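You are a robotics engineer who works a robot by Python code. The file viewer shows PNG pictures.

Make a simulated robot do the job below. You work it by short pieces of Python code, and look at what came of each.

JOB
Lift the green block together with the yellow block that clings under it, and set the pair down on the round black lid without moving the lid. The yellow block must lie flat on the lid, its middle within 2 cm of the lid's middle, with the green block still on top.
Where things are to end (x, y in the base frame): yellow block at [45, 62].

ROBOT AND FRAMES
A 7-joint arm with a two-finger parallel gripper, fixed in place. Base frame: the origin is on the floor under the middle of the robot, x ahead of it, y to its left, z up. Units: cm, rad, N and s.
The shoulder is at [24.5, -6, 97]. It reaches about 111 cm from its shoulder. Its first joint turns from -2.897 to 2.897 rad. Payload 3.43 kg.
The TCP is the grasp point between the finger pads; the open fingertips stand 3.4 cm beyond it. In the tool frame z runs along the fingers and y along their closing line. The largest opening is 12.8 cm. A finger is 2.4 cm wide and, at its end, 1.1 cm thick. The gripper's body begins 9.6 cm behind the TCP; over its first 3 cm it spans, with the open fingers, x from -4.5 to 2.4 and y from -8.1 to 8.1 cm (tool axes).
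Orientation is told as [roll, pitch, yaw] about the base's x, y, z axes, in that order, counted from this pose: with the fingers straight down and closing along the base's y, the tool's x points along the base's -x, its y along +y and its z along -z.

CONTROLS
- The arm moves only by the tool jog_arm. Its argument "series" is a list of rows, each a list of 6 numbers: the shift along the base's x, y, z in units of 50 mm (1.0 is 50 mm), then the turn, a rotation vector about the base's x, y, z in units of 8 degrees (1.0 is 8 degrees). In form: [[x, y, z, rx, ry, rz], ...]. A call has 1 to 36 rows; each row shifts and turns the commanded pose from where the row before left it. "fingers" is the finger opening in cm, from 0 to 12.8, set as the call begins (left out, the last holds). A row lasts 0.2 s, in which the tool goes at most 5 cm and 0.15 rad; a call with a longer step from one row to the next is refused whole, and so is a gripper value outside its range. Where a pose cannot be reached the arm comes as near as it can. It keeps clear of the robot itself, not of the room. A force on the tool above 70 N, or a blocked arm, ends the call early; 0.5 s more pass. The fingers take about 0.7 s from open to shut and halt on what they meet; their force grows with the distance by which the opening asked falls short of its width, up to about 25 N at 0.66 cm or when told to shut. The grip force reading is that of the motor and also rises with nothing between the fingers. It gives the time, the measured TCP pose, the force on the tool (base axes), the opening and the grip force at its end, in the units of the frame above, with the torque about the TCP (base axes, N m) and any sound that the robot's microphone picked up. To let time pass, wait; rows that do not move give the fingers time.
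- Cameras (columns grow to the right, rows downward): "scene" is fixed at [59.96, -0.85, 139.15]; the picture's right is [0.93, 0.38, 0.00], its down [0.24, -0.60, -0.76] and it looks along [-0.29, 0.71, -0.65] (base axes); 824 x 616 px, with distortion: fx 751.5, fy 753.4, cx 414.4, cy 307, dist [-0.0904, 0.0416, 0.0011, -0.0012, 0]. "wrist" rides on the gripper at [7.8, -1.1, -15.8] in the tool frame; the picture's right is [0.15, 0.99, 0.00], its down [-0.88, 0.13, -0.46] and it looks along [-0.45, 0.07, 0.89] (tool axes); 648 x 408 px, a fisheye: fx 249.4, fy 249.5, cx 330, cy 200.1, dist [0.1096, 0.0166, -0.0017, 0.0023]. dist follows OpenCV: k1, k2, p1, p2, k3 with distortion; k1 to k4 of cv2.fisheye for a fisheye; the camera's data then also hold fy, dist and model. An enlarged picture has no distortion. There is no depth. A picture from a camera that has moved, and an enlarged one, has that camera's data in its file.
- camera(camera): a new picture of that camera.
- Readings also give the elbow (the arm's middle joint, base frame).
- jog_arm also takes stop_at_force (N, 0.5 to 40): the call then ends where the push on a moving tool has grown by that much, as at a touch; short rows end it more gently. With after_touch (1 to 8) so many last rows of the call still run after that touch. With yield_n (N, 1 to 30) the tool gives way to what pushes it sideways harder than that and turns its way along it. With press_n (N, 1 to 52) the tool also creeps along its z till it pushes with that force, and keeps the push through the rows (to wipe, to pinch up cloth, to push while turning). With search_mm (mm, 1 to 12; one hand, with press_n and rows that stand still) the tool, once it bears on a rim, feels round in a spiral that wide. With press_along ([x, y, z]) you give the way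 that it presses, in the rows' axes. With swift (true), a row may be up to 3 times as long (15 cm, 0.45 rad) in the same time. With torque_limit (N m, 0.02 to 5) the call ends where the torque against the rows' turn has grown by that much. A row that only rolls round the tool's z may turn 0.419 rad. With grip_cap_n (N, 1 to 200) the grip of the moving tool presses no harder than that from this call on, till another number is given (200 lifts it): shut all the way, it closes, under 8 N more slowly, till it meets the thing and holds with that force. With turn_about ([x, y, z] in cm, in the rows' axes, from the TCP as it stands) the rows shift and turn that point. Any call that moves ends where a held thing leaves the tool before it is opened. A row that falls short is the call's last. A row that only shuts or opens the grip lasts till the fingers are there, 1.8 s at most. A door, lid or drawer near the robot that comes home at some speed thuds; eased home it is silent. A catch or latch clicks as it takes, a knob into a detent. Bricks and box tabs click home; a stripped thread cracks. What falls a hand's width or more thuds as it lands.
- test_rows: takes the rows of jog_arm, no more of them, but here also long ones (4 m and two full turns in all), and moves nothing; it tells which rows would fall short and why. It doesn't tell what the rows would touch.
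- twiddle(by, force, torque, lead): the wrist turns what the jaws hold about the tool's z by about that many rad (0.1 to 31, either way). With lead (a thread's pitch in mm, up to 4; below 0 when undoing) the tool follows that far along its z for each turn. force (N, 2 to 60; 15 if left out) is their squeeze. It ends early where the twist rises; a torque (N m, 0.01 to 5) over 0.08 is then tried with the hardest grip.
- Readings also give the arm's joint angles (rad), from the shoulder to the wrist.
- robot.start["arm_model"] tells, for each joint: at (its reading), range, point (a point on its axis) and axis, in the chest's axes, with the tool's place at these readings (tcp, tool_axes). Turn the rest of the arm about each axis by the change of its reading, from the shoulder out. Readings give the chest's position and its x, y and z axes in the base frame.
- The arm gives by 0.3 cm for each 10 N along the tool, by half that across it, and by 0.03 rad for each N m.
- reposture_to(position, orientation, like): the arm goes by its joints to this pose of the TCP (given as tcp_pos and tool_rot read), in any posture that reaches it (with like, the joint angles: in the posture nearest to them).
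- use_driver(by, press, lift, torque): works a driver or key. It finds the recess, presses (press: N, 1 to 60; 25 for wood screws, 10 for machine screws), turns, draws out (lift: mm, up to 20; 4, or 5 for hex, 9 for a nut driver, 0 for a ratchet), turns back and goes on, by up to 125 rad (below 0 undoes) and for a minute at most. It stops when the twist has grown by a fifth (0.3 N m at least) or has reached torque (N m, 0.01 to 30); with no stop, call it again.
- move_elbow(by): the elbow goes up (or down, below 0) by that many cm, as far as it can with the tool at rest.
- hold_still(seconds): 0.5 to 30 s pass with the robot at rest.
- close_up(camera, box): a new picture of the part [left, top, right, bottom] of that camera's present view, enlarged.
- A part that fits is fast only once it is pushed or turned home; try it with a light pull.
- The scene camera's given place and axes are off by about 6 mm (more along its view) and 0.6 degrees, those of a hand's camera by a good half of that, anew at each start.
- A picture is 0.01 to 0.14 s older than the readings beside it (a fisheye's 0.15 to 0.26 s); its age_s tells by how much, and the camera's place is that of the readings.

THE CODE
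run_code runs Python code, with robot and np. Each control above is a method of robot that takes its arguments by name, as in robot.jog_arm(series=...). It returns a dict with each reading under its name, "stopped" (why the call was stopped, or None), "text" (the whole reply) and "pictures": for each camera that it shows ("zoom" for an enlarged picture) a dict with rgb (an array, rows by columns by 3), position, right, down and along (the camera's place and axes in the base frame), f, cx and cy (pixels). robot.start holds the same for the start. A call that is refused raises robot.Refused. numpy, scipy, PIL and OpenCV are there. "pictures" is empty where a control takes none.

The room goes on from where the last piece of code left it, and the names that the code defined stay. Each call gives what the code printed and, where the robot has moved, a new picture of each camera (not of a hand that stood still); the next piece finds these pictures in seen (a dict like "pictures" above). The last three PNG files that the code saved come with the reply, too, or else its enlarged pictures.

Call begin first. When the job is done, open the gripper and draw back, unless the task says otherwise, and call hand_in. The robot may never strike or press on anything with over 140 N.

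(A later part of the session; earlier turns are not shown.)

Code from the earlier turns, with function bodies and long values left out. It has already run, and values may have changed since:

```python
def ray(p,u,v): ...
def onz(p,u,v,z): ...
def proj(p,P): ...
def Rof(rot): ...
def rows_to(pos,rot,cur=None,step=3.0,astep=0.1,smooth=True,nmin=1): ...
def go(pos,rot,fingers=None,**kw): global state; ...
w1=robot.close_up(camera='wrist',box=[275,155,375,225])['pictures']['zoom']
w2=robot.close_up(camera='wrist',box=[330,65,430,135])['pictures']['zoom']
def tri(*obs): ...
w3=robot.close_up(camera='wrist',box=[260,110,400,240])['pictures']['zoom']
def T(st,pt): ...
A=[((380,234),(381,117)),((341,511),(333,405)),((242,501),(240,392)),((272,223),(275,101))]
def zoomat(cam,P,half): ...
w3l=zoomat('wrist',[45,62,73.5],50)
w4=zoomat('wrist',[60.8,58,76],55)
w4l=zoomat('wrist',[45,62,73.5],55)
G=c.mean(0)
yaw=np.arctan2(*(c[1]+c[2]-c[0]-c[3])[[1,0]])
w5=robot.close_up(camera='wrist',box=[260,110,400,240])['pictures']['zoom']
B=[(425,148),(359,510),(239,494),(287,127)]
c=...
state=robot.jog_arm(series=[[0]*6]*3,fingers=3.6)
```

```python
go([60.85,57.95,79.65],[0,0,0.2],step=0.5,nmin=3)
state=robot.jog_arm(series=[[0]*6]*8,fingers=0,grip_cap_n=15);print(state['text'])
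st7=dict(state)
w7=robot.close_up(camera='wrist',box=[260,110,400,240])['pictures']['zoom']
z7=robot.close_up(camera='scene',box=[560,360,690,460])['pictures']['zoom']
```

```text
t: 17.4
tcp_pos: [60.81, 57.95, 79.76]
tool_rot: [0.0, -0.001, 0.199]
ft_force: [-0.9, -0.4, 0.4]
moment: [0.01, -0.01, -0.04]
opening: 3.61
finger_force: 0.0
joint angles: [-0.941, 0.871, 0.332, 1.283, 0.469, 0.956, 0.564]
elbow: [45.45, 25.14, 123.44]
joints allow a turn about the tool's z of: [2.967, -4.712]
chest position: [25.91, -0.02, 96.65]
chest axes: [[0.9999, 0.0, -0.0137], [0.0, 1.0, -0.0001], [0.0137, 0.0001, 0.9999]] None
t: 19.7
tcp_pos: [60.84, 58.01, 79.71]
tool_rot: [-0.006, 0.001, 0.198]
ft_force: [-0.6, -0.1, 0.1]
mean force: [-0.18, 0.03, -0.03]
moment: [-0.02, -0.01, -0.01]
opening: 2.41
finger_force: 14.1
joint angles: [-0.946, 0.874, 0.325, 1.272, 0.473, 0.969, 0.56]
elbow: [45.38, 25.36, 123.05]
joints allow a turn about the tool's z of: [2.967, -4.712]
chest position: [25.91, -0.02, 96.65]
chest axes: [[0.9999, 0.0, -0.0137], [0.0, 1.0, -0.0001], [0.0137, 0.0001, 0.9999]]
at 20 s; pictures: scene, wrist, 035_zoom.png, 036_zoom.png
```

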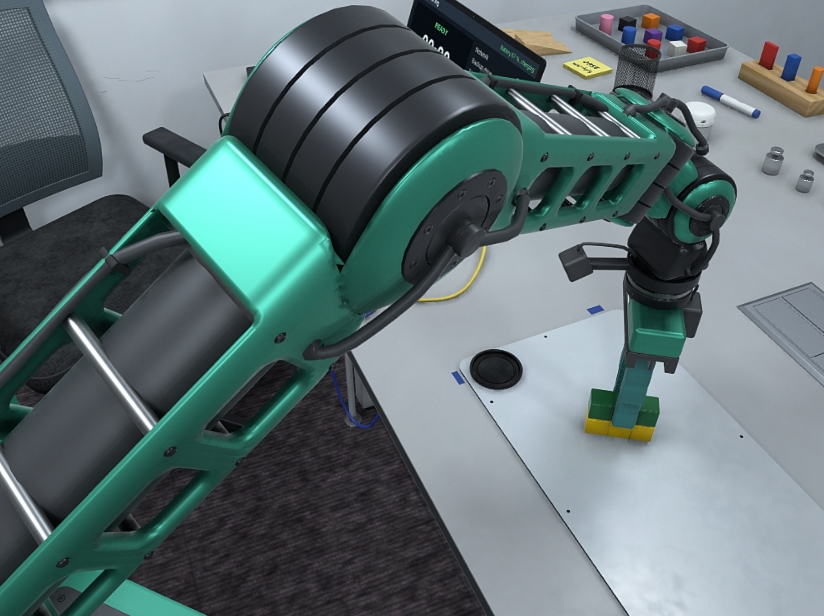

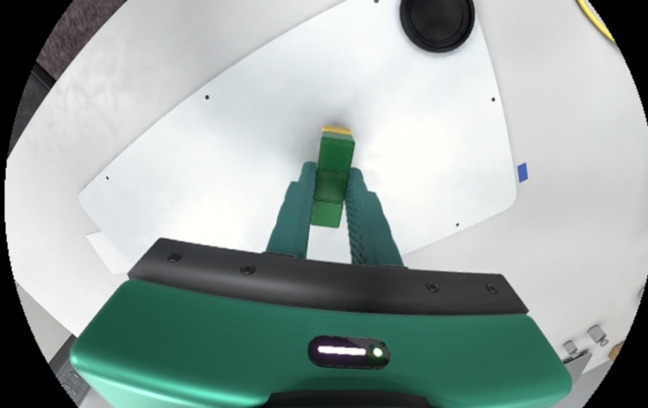

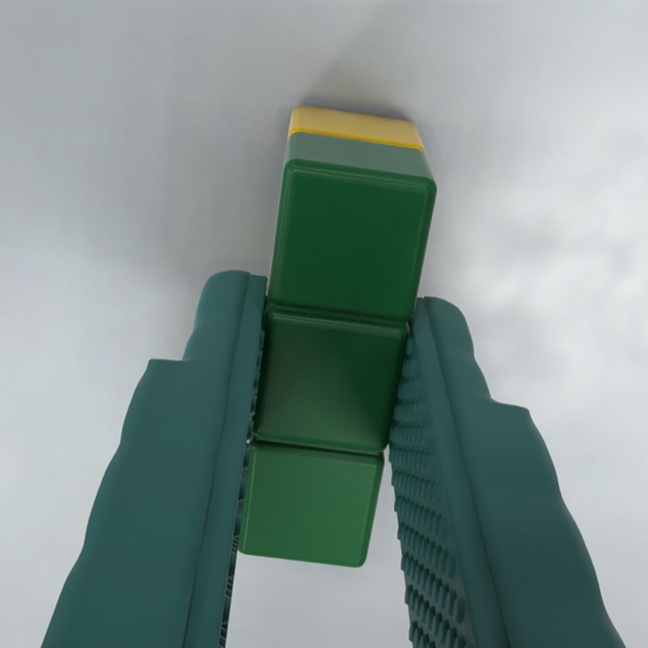

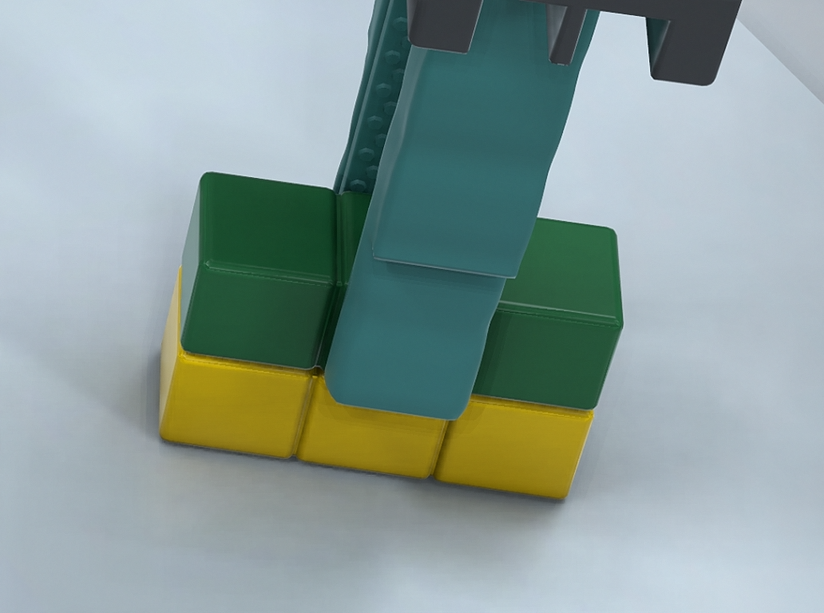

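```python
h0=robot.hold_still(seconds=2);print(h0['text'])
state=h0
p=np.array(state['tcp_pos'])
go(p+[0,0,0.7],state['tool_rot'],step=0.2)
h1=robot.hold_still(seconds=2);print(h1['text']);state=h1
w8=robot.close_up(camera='wrist',box=[260,110,400,240])['pictures']['zoom']
z8=robot.close_up(camera='scene',box=[560,360,690,460])['pictures']['zoom']
```

```text
t: 21.7
tcp_pos: [60.84, 58.01, 79.71]
tool_rot: [-0.006, 0.001, 0.198]
ft_force: [-1.3, 0.3, 0.5]
mean force: [-0.03, 0.03, -0.03]
moment: [0.01, 0.01, 0.02]
opening: 2.41
finger_force: 15.2
joint angles: [-0.946, 0.874, 0.325, 1.272, 0.473, 0.969, 0.56]
elbow: [45.38, 25.36, 123.05]
chest position: [25.91, -0.02, 96.65]
chest axes: [[0.9999, 0.0, -0.0137], [0.0, 1.0, -0.0001], [0.0137, 0.0001, 0.9999]]
t: 23.0
tcp_pos: [60.86, 58.03, 80.33]
tool_rot: [-0.006, 0.003, 0.198]
ft_force: [-0.2, -0.3, -0.4]
moment: [0.02, 0.01, 0.01]
opening: 2.41
finger_force: 14.1
joint angles: [-0.946, 0.866, 0.323, 1.271, 0.475, 0.977, 0.559]
elbow: [45.05, 25.27, 123.51]
joints allow a turn about the tool's z of: [2.967, -4.712]
chest position: [25.91, -0.02, 96.66]
chest axes: [[0.9999, 0.0, -0.0137], [0.0, 1.0, -0.0001], [0.0137, 0.0001, 0.9999]] None
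t: 25.0
tcp_pos: [60.87, 58.02, 80.31]
tool_rot: [-0.006, 0.003, 0.198]
ft_force: [-0.4, 0.1, 0.0]
mean force: [0.03, 0.18, -0.6]
moment: [0.0, -0.02, 0.02]
opening: 2.41
finger_force: 14.7
joint angles: [-0.946, 0.867, 0.323, 1.271, 0.475, 0.977, 0.559]
elbow: [45.05, 25.27, 123.51]
chest position: [25.91, -0.02, 96.65]
chest axes: [[0.9999, 0.0, -0.0137], [0.0, 1.0, -0.0001], [0.0137, 0.0001, 0.9999]]
at 25 s; pictures: scene, wrist, 041_zoom.png, 042_zoom.png
```

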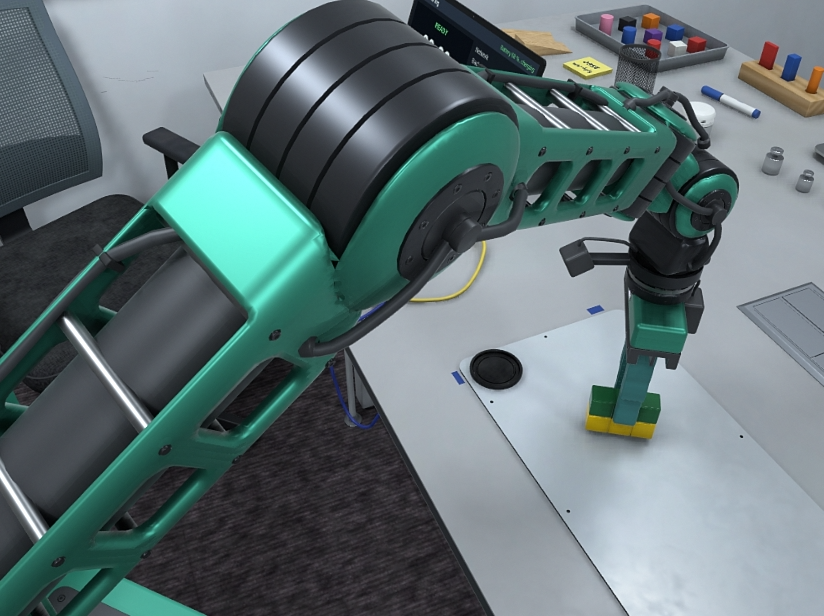

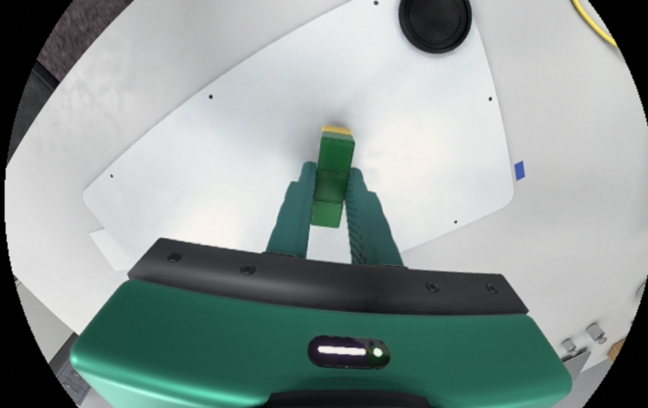

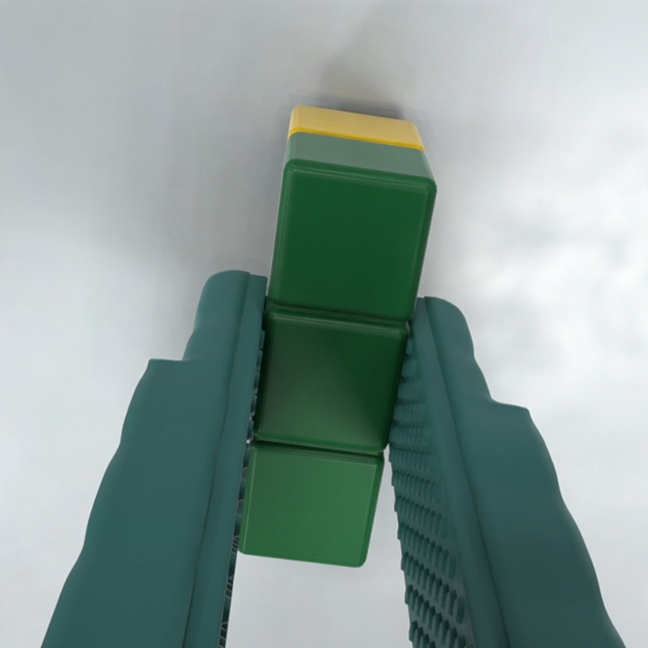

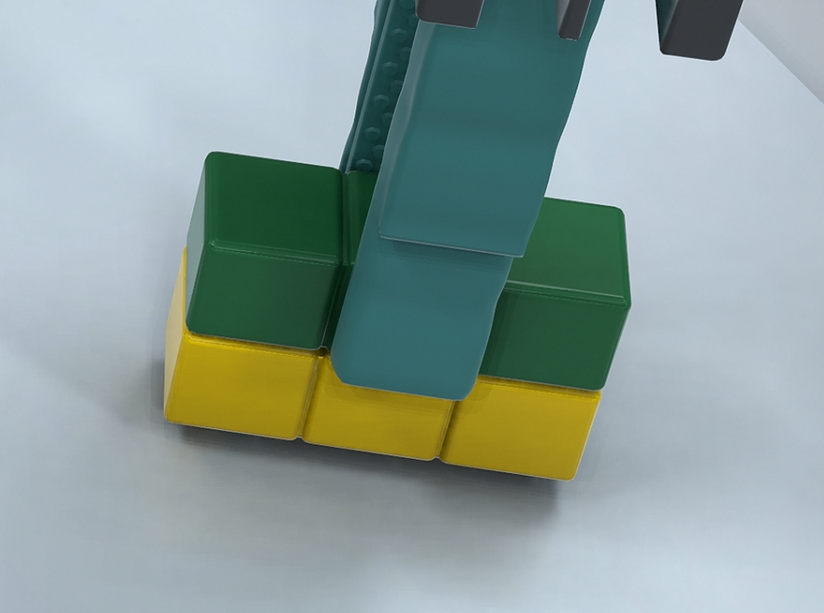

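```python
rot=[-0.004,0.001,0.198]
go([60.85,58.0,85.0],rot,step=0.5)
go([44.9,61.95,85.0],rot,step=0.75)
state=robot.hold_still(seconds=1);print(state['text'])
st9=dict(state)
w9=robot.close_up(camera='wrist',box=[260,90,400,240])['pictures']['zoom']
z9=robot.close_up(camera='scene',box=[425,270,575,410])['pictures']['zoom']
```

```text
t: 28.4
tcp_pos: [60.86, 58.0, 85.07]
tool_rot: [-0.006, 0.001, 0.198]
ft_force: [0.8, -0.3, -0.1]
moment: [0.01, 0.0, 0.02]
opening: 2.41
finger_force: 14.5
joint angles: [-0.963, 0.817, 0.3, 1.234, 0.489, 1.063, 0.538]
elbow: [44.04, 24.26, 125.56]
joints allow a turn about the tool's z of: [3.142, -4.887]
chest position: [25.91, -0.03, 96.66]
chest axes: [[0.9999, 0.0, -0.0137], [0.0, 1.0, 0.0], [0.0137, 0.0, 0.9999]] None
t: 35.7
tcp_pos: [44.83, 61.9, 85.18]
tool_rot: [-0.006, 0.001, 0.198]
ft_force: [-0.3, 0.5, 0.1]
moment: [0.05, 0.01, -0.02]
opening: 2.41
finger_force: 14.3
joint angles: [-1.126, 0.782, 0.415, 1.33, 0.581, 0.998, 0.726]
elbow: [37.79, 26.25, 126.91]
joints allow a turn about the tool's z of: [2.793, -4.887]
chest position: [25.9, -0.03, 96.66]
chest axes: [[0.9999, 0.0, -0.0137], [0.0, 1.0, 0.0], [0.0137, 0.0, 0.9999]] None
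t: 36.7
tcp_pos: [44.84, 61.91, 85.17]
tool_rot: [-0.006, 0.003, 0.198]
ft_force: [0.5, 0.8, -1.0]
mean force: [-0.08, -0.2, -0.31]
moment: [0.0, 0.02, -0.01]
opening: 2.41
finger_force: 14.0
joint angles: [-1.126, 0.784, 0.415, 1.33, 0.581, 1.0, 0.726]
elbow: [38.18, 26.08, 126.42]
chest position: [25.91, -0.02, 96.66]
chest axes: [[0.9999, 0.0, -0.0137], [0.0, 1.0, -0.0001], [0.0137, 0.0001, 0.9999]]
at 37 s; pictures: scene, wrist, 047_zoom.png, 048_zoom.png
```

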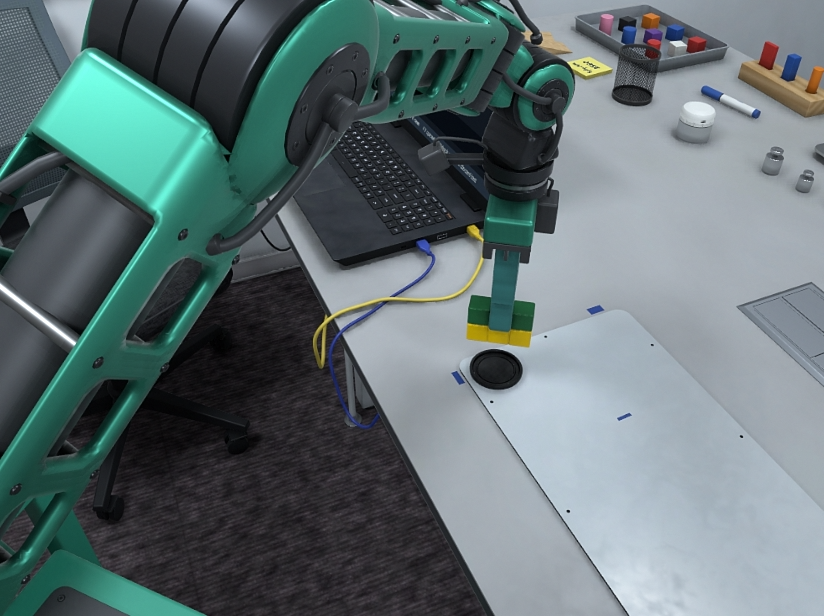

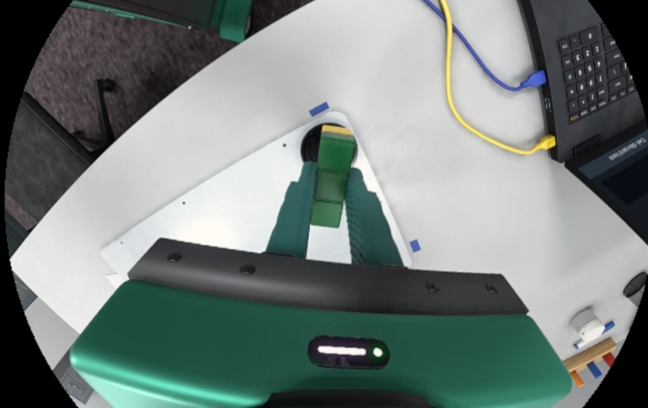

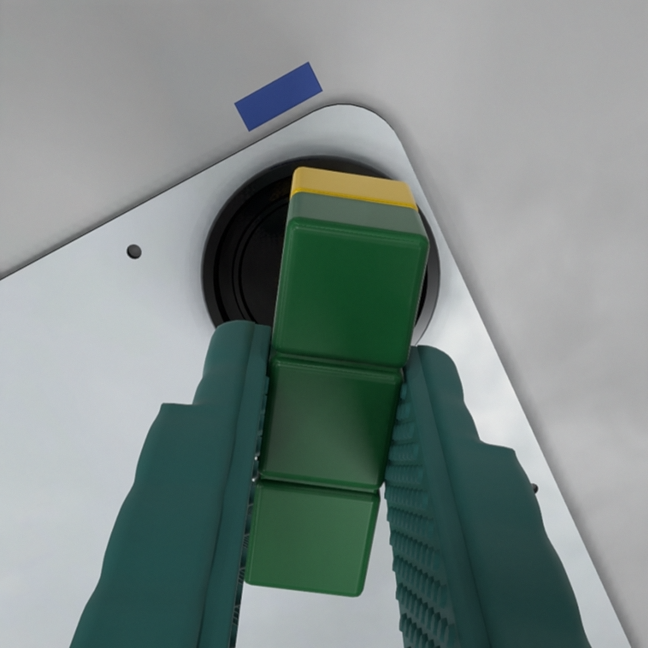

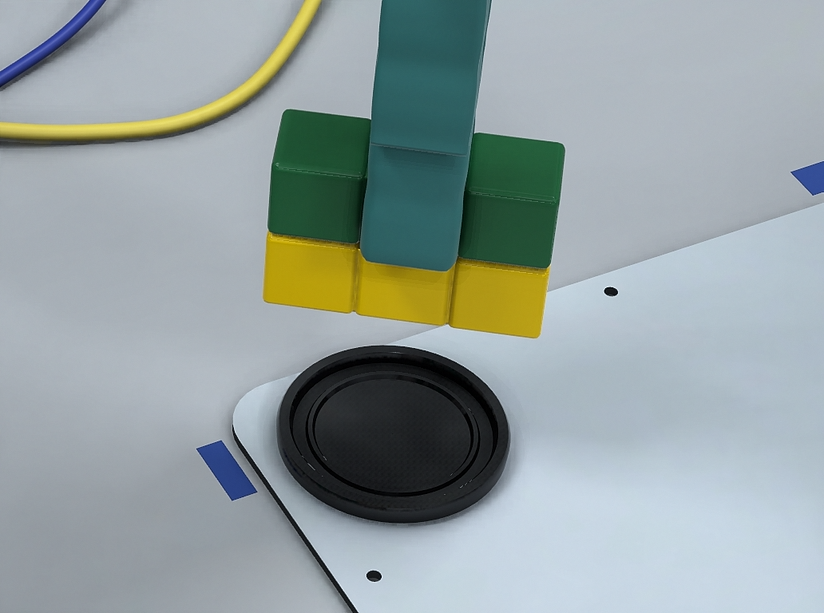

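```python
def circ(P):
    P=np.array(P)[:,:2];M=np.c_[2*P,np.ones(len(P))];s=np.linalg.lstsq(M,(P**2).sum(1),rcond=None)[0]
    return s[:2],np.sqrt(s[2]+s[0]**2+s[1]**2)
print(circ([onz(w4l,*q,73.3) for q in [(179,345),(328,176),(474,345),(326,519)]]))
print(circ([onz(w9,*q,73.3) for q in [(202,270),(320,156),(440,275),(215,325),(428,328)]]))
go([44.85,61.92,81.5],rot,step=0.5)
state=robot.hold_still(seconds=1);print(state['text'])
w10=robot.close_up(camera='wrist',box=[260,90,400,240])['pictures']['zoom']
z10=robot.close_up(camera='scene',box=[435,310,555,400])['pictures']['zoom']
```

```text
(array([44.957, 61.907]), np.float64(3.253288503381127))
(array([45.128, 61.674]), np.float64(3.293039567075728))
t: 39.3
tcp_pos: [44.94, 61.9, 81.59]
tool_rot: [-0.004, -0.006, 0.199]
ft_force: [-0.1, -0.6, -0.5]
moment: [0.01, 0.04, 0.0]
opening: 2.41
finger_force: 14.5
joint angles: [-1.114, 0.82, 0.429, 1.363, 0.567, 0.925, 0.747]
elbow: [38.61, 26.98, 125.19]
joints allow a turn about the tool's z of: [2.793, -4.887]
chest position: [25.91, -0.02, 96.66]
chest axes: [[0.9999, 0.0, -0.0137], [0.0, 1.0, -0.0001], [0.0137, 0.0001, 0.9999]] None
t: 40.3
tcp_pos: [44.95, 61.91, 81.61]
tool_rot: [-0.004, -0.006, 0.199]
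ft_force: [-0.1, -0.6, -0.6]
mean force: [0.44, -0.2, -0.62]
moment: [-0.03, 0.01, -0.02]
opening: 2.41
finger_force: 14.9
joint angles: [-1.114, 0.82, 0.429, 1.363, 0.567, 0.925, 0.747]
elbow: [38.61, 26.98, 125.19]
chest position: [25.91, -0.02, 96.66]
chest axes: [[0.9999, 0.0, -0.0137], [0.0, 1.0, -0.0001], [0.0137, 0.0001, 0.9999]]
at 40 s; pictures: scene, wrist, 052_zoom.png, 053_zoom.png
```

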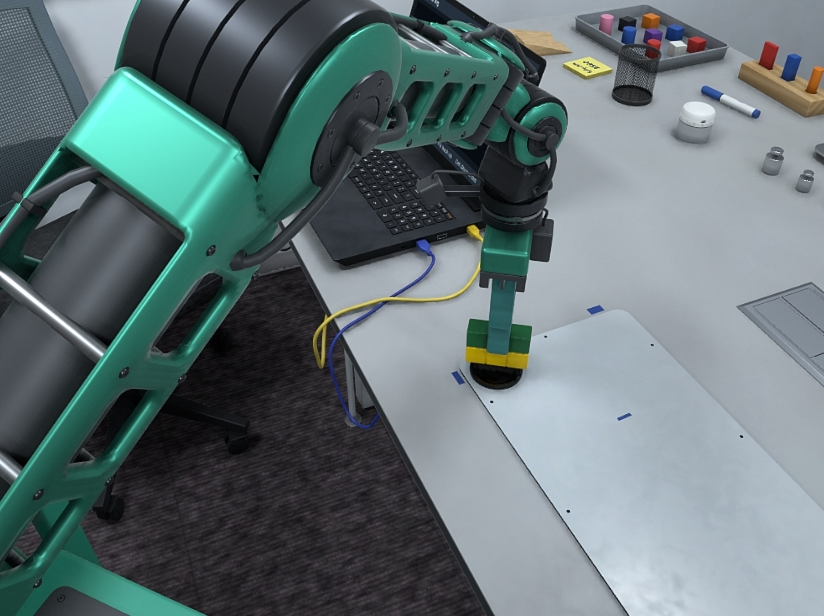

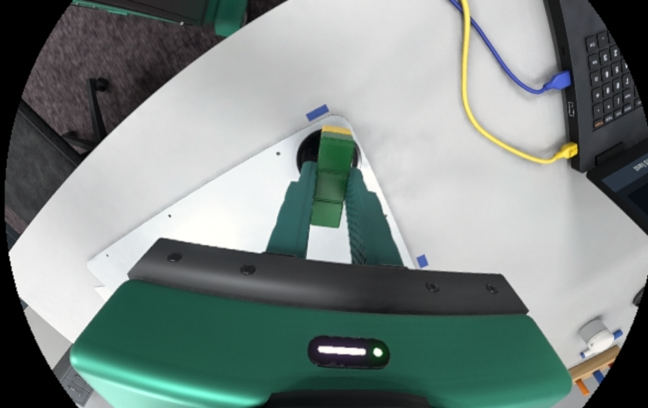

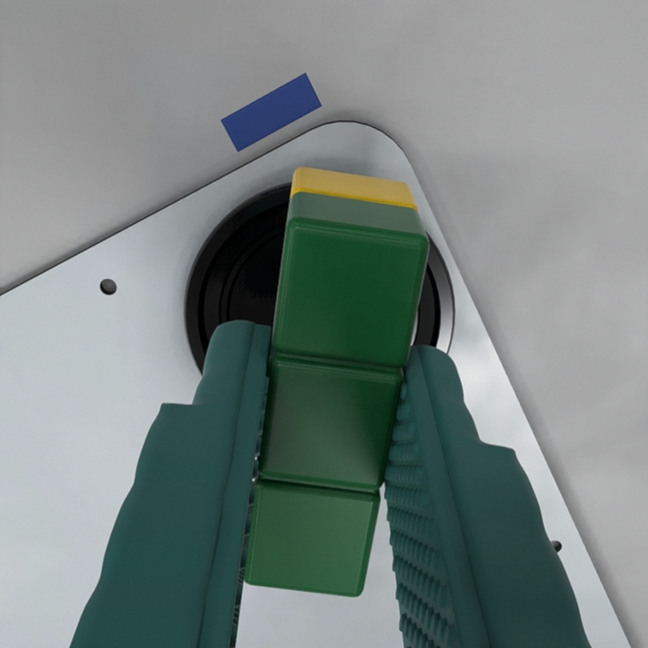

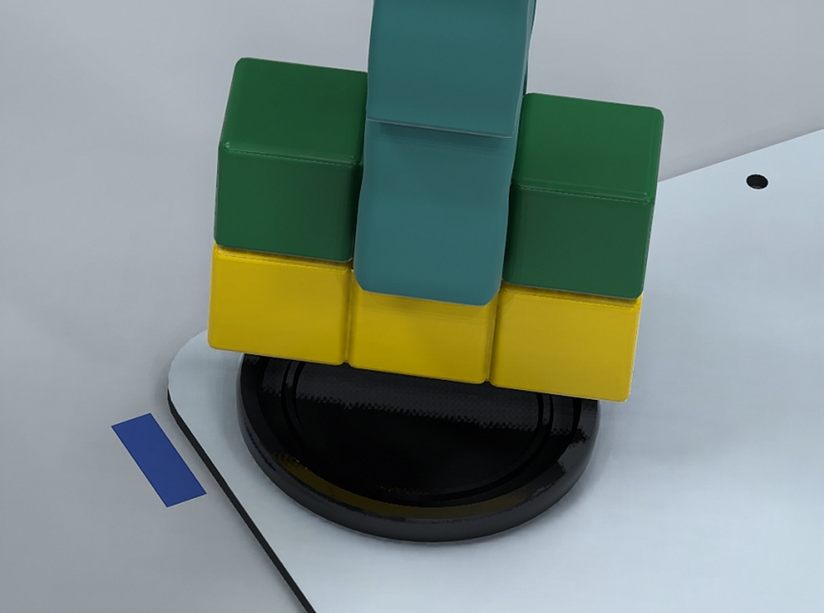

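```python
print(circ([onz(w10,*q,73.3) for q in [(185,315),(204,250),(270,189),(454,312),(446,368),(202,375),(432,245)]]))
go([44.92,61.87,81.0],[-0.005,0.001,0.198],step=0.3,stop_at_force=2.5)
if not state['stopped']:
    state=robot.jog_arm(series=[[0,0,-0.01,0,0,0]]*24,stop_at_force=2.0);print(state['text'],state['stopped'])
state=robot.hold_still(seconds=1.5);print(state['text'])
w11=robot.close_up(camera='wrist',box=[260,90,400,240])['pictures']['zoom']
z11=robot.close_up(camera='scene',box=[435,310,555,400])['pictures']['zoom']
```

```text
(array([45.114, 61.851]), np.float64(3.3109470608070923))
t: 41.3
tcp_pos: [44.92, 61.83, 80.9]
tool_rot: [-0.005, 0.005, 0.199]
ft_force: [-0.2, 0.0, -1.5]
moment: [0.01, 0.01, -0.01]
opening: 2.41
finger_force: 14.5
joint angles: [-1.108, 0.831, 0.435, 1.361, 0.562, 0.923, 0.749]
elbow: [39.15, 27.3, 124.95]
joints allow a turn about the tool's z of: [2.793, -4.887]
chest position: [25.9, -0.02, 96.66]
chest axes: [[0.9999, 0.0, -0.0137], [0.0, 1.0, -0.0001], [0.0137, 0.0001, 0.9999]] None
t: 44.9
tcp_pos: [44.79, 61.84, 80.25]
tool_rot: [-0.005, 0.005, 0.199]
ft_force: [-0.2, 0.3, 0.1]
moment: [0.0, -0.02, 0.02]
opening: 2.41
finger_force: 14.2
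joint angles: [-1.107, 0.838, 0.436, 1.368, 0.559, 0.913, 0.752]
elbow: [39.16, 27.07, 124.73]
joints allow a turn about the tool's z of: [2.793, -4.887]
chest position: [25.91, -0.02, 96.66]
chest axes: [[0.9999, 0.0, -0.0137], [0.0, 1.0, -0.0001], [0.0137, 0.0001, 0.9999]]
stopped in row 15: the force on the tool changed by as much as was asked; the commanded pose now lies on the row's line, as far along as the tool got stopped in row 15: the force on the tool changed by as much as was asked; the commanded pose now lies on the row's line, as far along as the tool got
t: 46.4
tcp_pos: [44.79, 61.85, 80.26]
tool_rot: [-0.005, 0.005, 0.199]
ft_force: [0.6, -0.4, 0.2]
mean force: [0.1, 0.1, -0.49]
moment: [-0.04, -0.01, 0.02]
opening: 2.41
finger_force: 14.5
joint angles: [-1.107, 0.838, 0.436, 1.368, 0.559, 0.911, 0.752]
elbow: [39.16, 27.07, 124.73]
chest position: [25.91, -0.02, 96.66]
chest axes: [[0.9999, 0.0, -0.0137], [0.0, 1.0, -0.0001], [0.0137, 0.0001, 0.9999]]
at 46 s; pictures: scene, wrist, 058_zoom.png, 059_zoom.png
```

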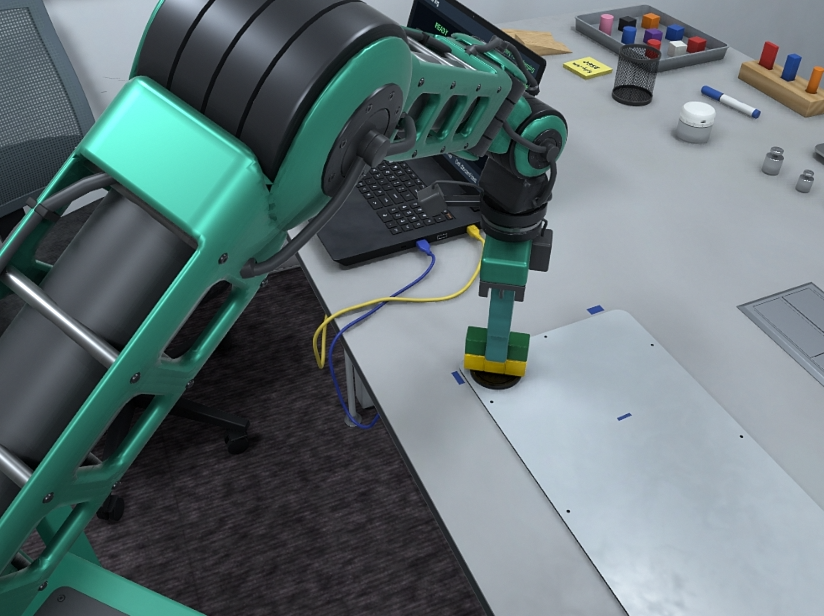

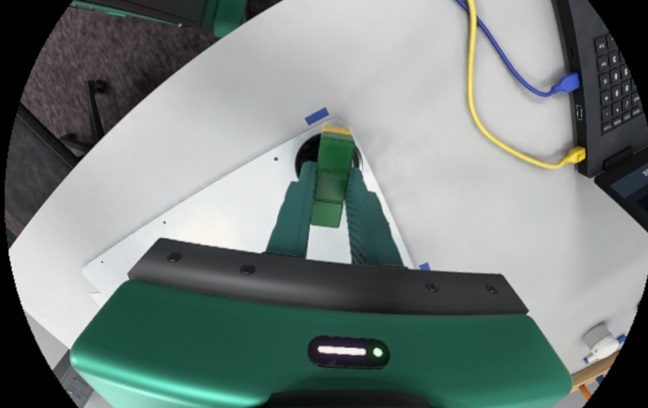

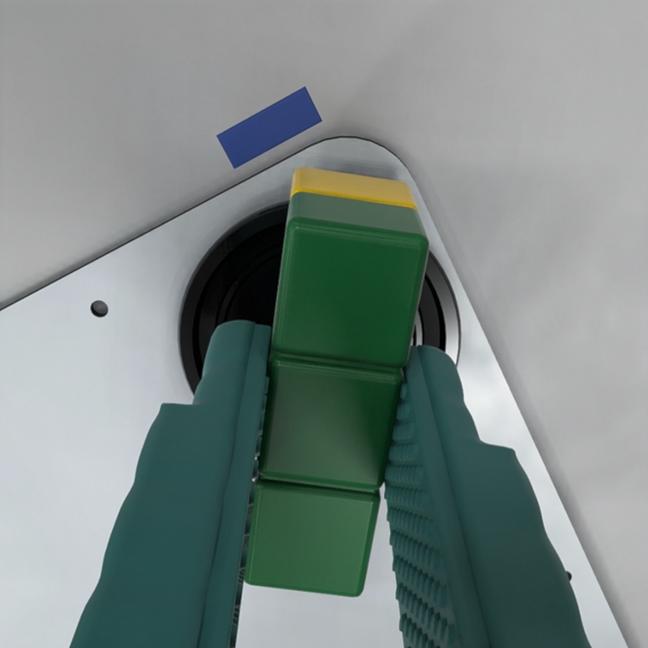

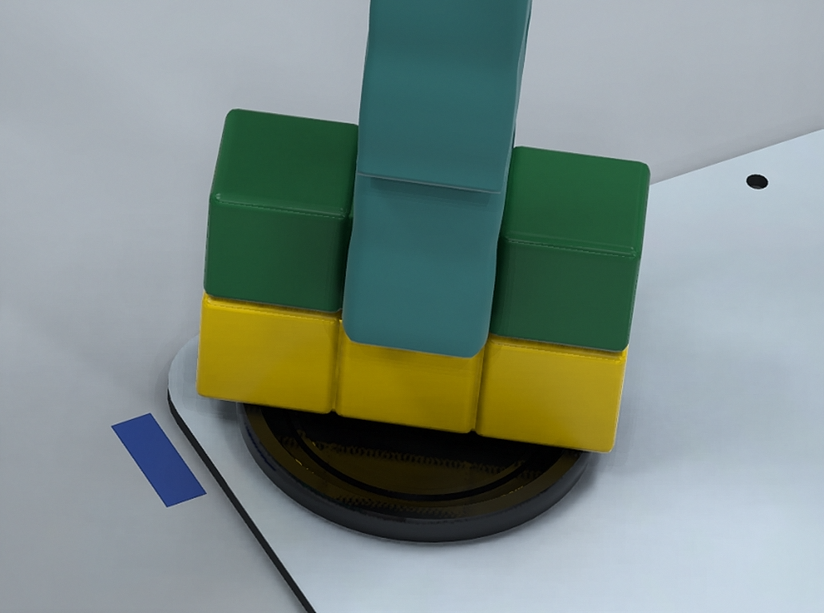

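```python
def jr(d,n=2,still=5):
    global state
    state=robot.jog_arm(series=[[d[0]/5/n,d[1]/5/n,d[2]/5/n,0,0,0]]*n,stop_at_force=6)
    s=state['stopped']
    state=robot.hold_still(seconds=1.2)
    print(state['tcp_pos'],state['tool_rot'],state['mean force'],state['moment'],s)
    return state['mean force'][2]
jr([0,0,0.2]);jr([0.2,0.05,0])
for i in range(10):
    f=jr([0,0,-0.07],n=1)
    if f>0.3: break
w12=robot.close_up(camera='wrist',box=[260,90,400,240])['pictures']['zoom']
z12=robot.close_up(camera='scene',box=[435,310,555,400])['pictures']['zoom']
```

```text
[44.68, 61.93, 80.53] [-0.005, 0.005, 0.199] [0.05, 0.1, -0.44] [-0.01, 0.01, 0.02] None
[45.12, 61.86, 80.51] [-0.005, 0.005, 0.199] [-0.06, -0.05, -0.55] [0.0, 0.0, -0.02] None
[45.06, 61.75, 80.3] [-0.005, 0.005, 0.199] [-0.16, 0.24, -0.68] [0.0, 0.0, 0.03] None
[44.89, 61.85, 80.29] [-0.005, 0.005, 0.199] [0.19, 0.33, -0.71] [-0.02, 0.0, 0.02] None
[45.0, 61.9, 80.33] [-0.005, 0.003, 0.199] [-0.12, 0.2, 1.08] [0.04, 0.0, 0.03] None
at 56 s; pictures: scene, wrist, 071_zoom.png, 072_zoom.png
```

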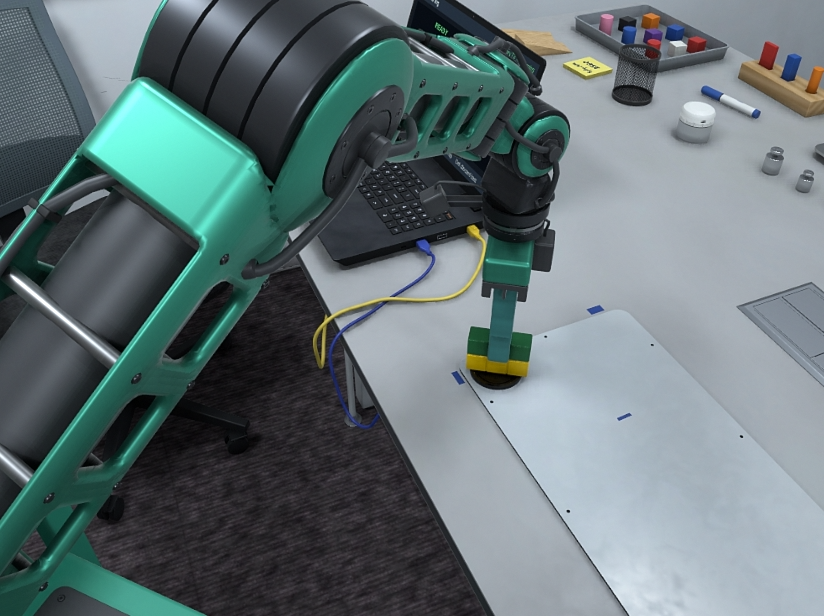

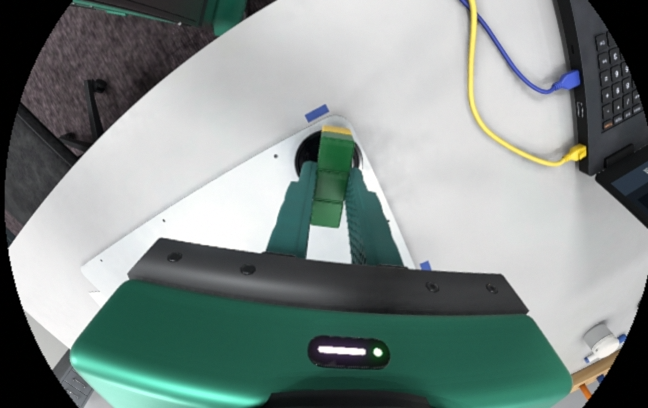

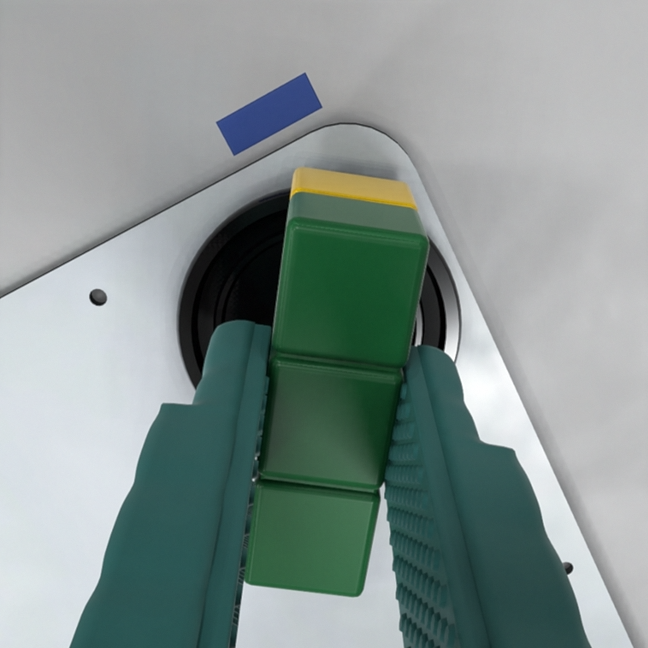

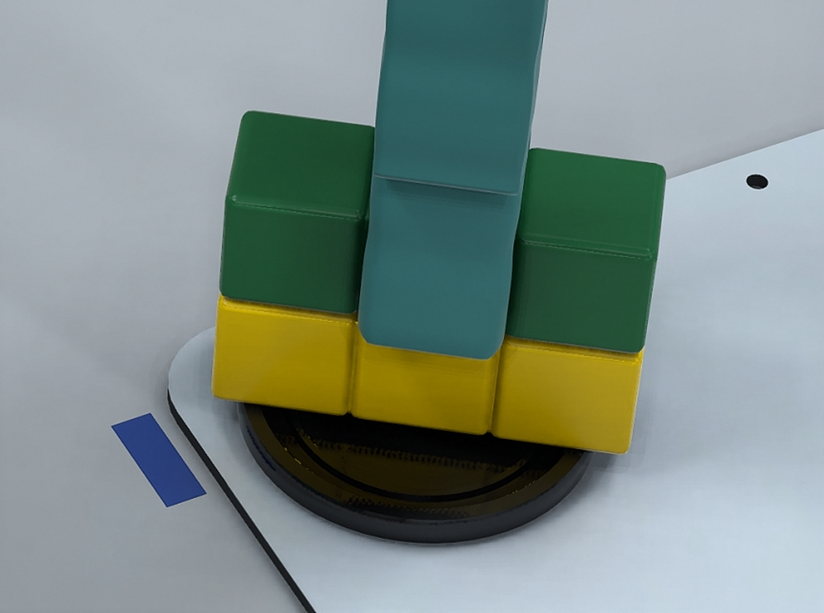

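```python
state=robot.jog_arm(series=[[0]*6]*5,fingers=3.2);print(state['text'])
state=robot.jog_arm(series=[[0]*6]*4,fingers=6.0);print(state['text'])
w13=robot.close_up(camera='wrist',box=[260,90,400,240])['pictures']['zoom']
z13=robot.close_up(camera='scene',box=[435,310,555,400])['pictures']['zoom']
```

```text
t: 57.1
tcp_pos: [45.07, 61.78, 80.2]
tool_rot: [-0.005, 0.005, 0.199]
ft_force: [-0.5, 0.2, 0.0]
mean force: [0.09, 0.04, 0.33]
moment: [0.01, -0.03, 0.04]
opening: 3.24
finger_force: 0.0
joint angles: [-1.105, 0.84, 0.435, 1.363, 0.557, 0.913, 0.749]
elbow: [39.51, 27.41, 124.61]
joints allow a turn about the tool's z of: [2.793, -4.887]
chest position: [25.91, -0.02, 96.66]
chest axes: [[0.9999, 0.0, -0.0137], [0.0, 1.0, -0.0001], [0.0137, 0.0001, 0.9999]]
t: 58.5
tcp_pos: [45.07, 61.74, 80.24]
tool_rot: [-0.003, 0.005, 0.199]
ft_force: [0.0, 0.6, -0.8]
mean force: [-0.25, 0.0, -0.07]
moment: [0.02, 0.0, 0.0]
opening: 6.02
finger_force: 0.1
joint angles: [-1.103, 0.84, 0.435, 1.365, 0.557, 0.913, 0.749]
elbow: [39.23, 27.21, 124.83]
joints allow a turn about the tool's z of: [2.793, -4.887]
chest position: [25.91, -0.02, 96.66]
chest axes: [[0.9999, 0.0, -0.0137], [0.0, 1.0, -0.0001], [0.0137, 0.0001, 0.9999]]
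at 59 s; pictures: scene, wrist, 076_zoom.png, 077_zoom.png
```

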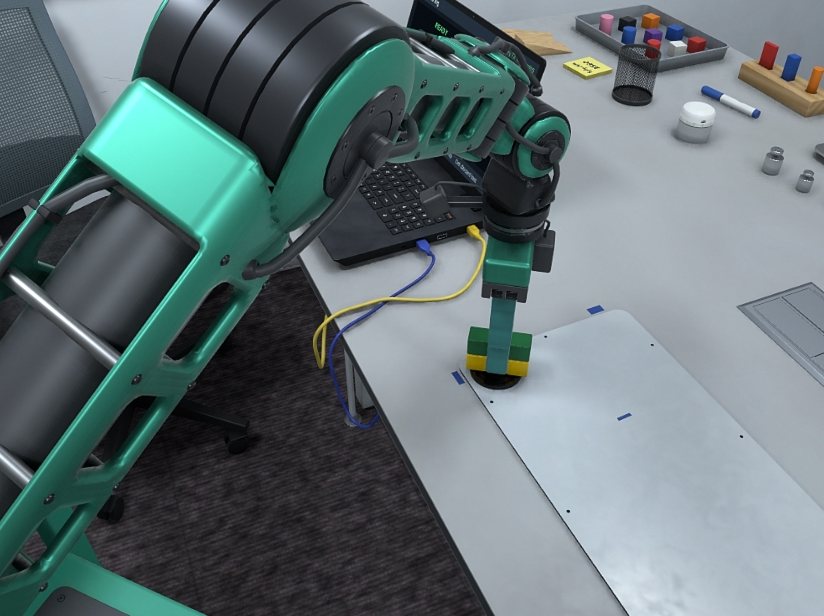

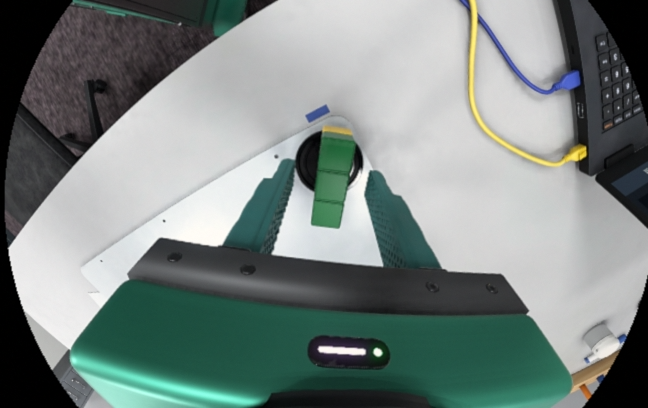

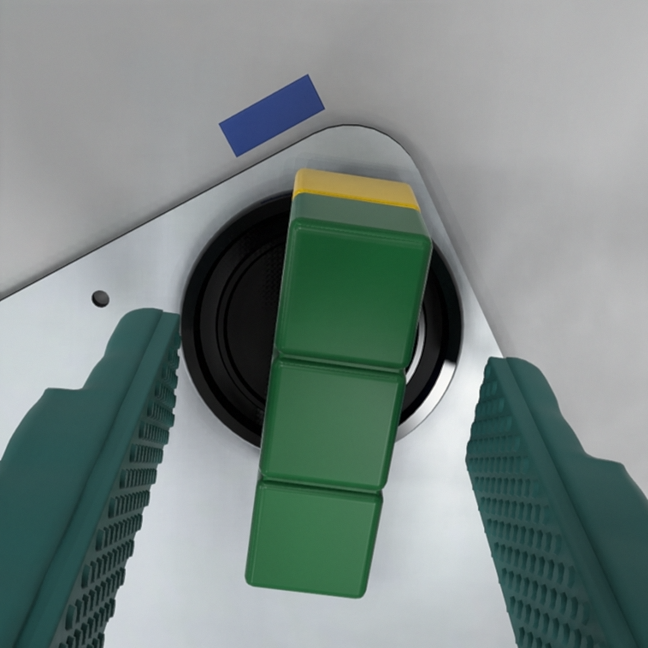

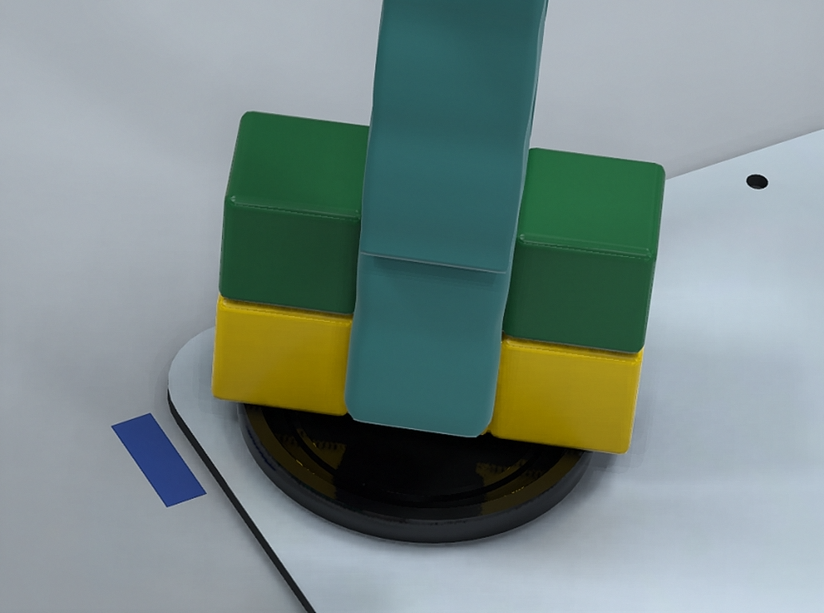

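```python
p=np.array(state['tcp_pos'])
go(p+[0,0,9],[0,0,0.198],fingers=6.0,step=1.5)
go([46,58,98],[0,0,0.198],fingers=12.8,step=2.5)
state=robot.hold_still(seconds=3)
w14=zoomat('wrist',[45,62,75],40)
z14=robot.close_up(camera='scene',box=[435,310,555,400])['pictures']['zoom']
```

```text
t: 61.0
tcp_pos: [45.06, 61.95, 89.36]
tool_rot: [-0.002, -0.001, 0.196]
ft_force: [0.0, 0.7, 0.5]
moment: [0.0, -0.04, 0.02]
opening: 6.02
finger_force: 0.0
joint angles: [-1.148, 0.742, 0.384, 1.288, 0.597, 1.072, 0.702]
elbow: [36.93, 25.61, 128.13]
joints allow a turn about the tool's z of: [2.793, -5.061]
chest position: [25.91, -0.03, 96.66]
chest axes: [[0.9999, 0.0, -0.0137], [0.0, 1.0, 0.0], [0.0137, 0.0, 0.9999]] None
t: 62.8
tcp_pos: [45.96, 58.0, 97.87]
tool_rot: [0.003, 0.001, 0.198]
ft_force: [0.4, 0.2, -0.4]
moment: [0.03, -0.01, 0.01]
opening: 12.77
finger_force: 0.2
joint angles: [-1.121, 0.595, 0.365, 1.321, 0.607, 1.187, 0.656]
elbow: [35.51, 20.67, 132.67]
joints allow a turn about the tool's z of: [2.967, -4.887]
chest position: [25.91, -0.03, 96.66]
chest axes: [[0.9999, 0.0, -0.0137], [0.0, 1.0, 0.0], [0.0137, 0.0, 0.9999]] None
at 66 s; pictures: scene, wrist, 083_zoom.png, 084_zoom.png
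```

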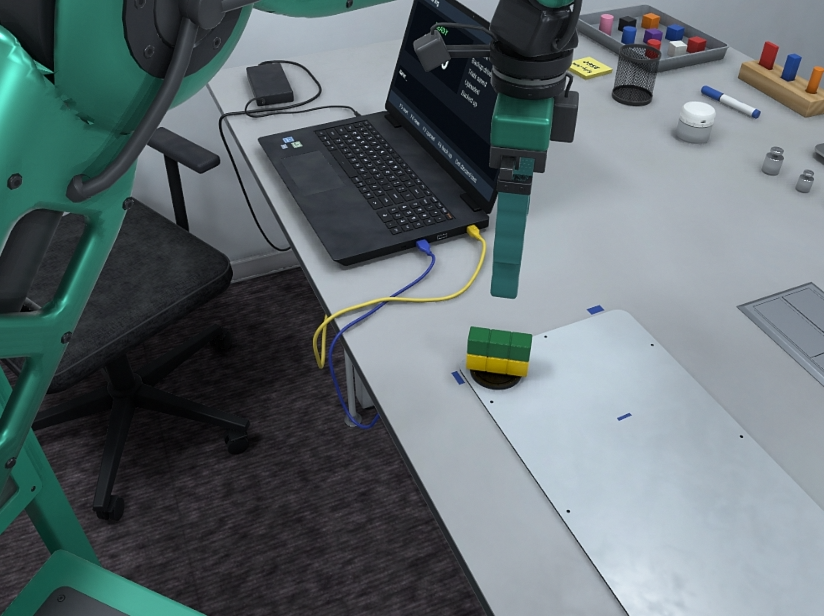

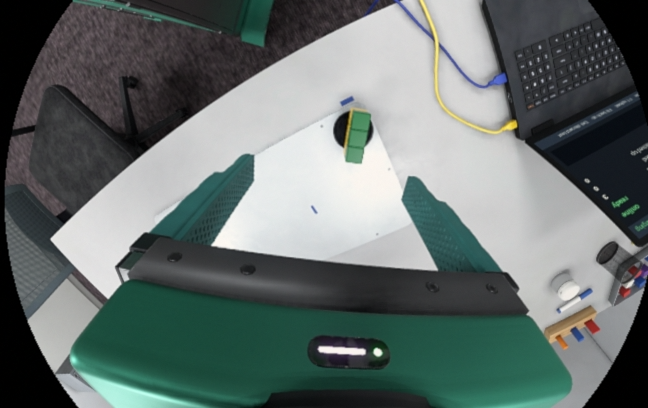

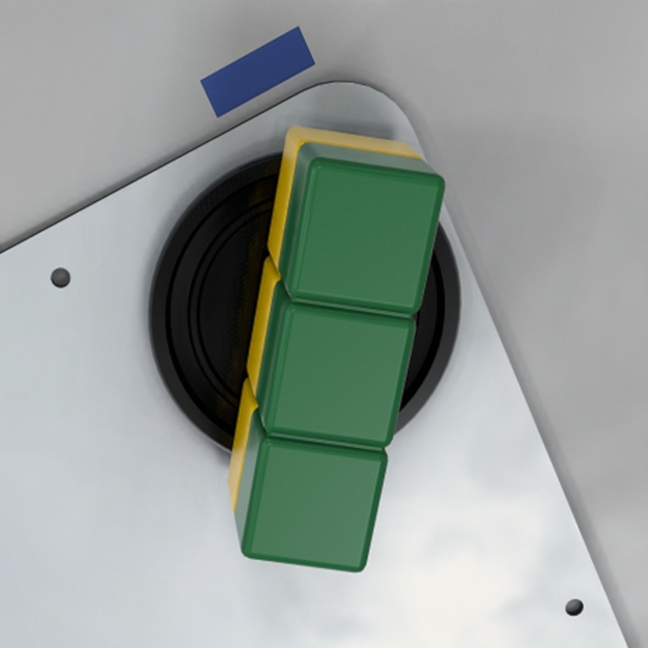

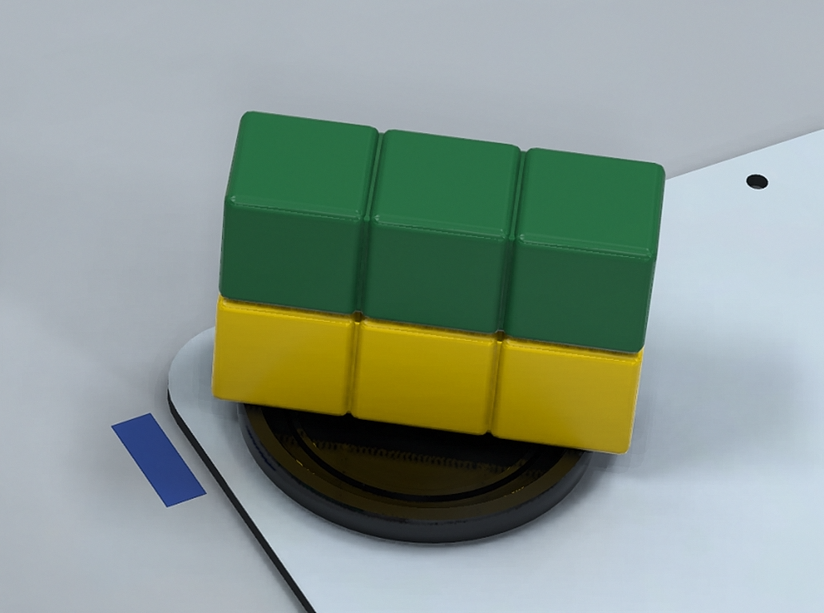

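```python
lc,lr=circ([onz(w14,*q,73.2) for q in [(150,310),(200,191),(275,155),(460,300),(440,215),(403,436),(190,420)]])
a=onz(w14,287,126,73.2);b=onz(w14,229,480,73.2)
u=(b-a)/np.linalg.norm(b-a);n=np.array([-u[1],u[0],0])
yc=a+u*3.75+n*1.25
gt=np.mean([onz(w14,*q,78.2) for q in [(313,156),(446,175),(365,574),(240,558)]],0)
print('lid',lc,lr,'yellow',yc,'green top',gt,'offset',np.linalg.norm(yc[:2]-lc),np.linalg.norm(gt[:2]-lc))
def edge(img,u,v0,v1):
    g=img['rgb'].mean(2)[:,u];return max(v for v in range(v0,v1) if g[v]<90)
print([(edge(z10,u,440,560),edge(z14,u,440,560)) for u in (280,320,420,520,570)])
```

```text
lid [44.911 61.87 ] 3.3370634870144222 yellow [44.956 62.078 73.2  ] green top [44.948 62.072 78.2  ] offset 0.21251296967886427 0.2047490966116687
[(492, 489), (519, 519), (545, 546), (528, 530), (493, 500)]
at 66 s; pictures: none, as the robot has not moved
```

Request:
hand_in()

```text
Handed in.
```

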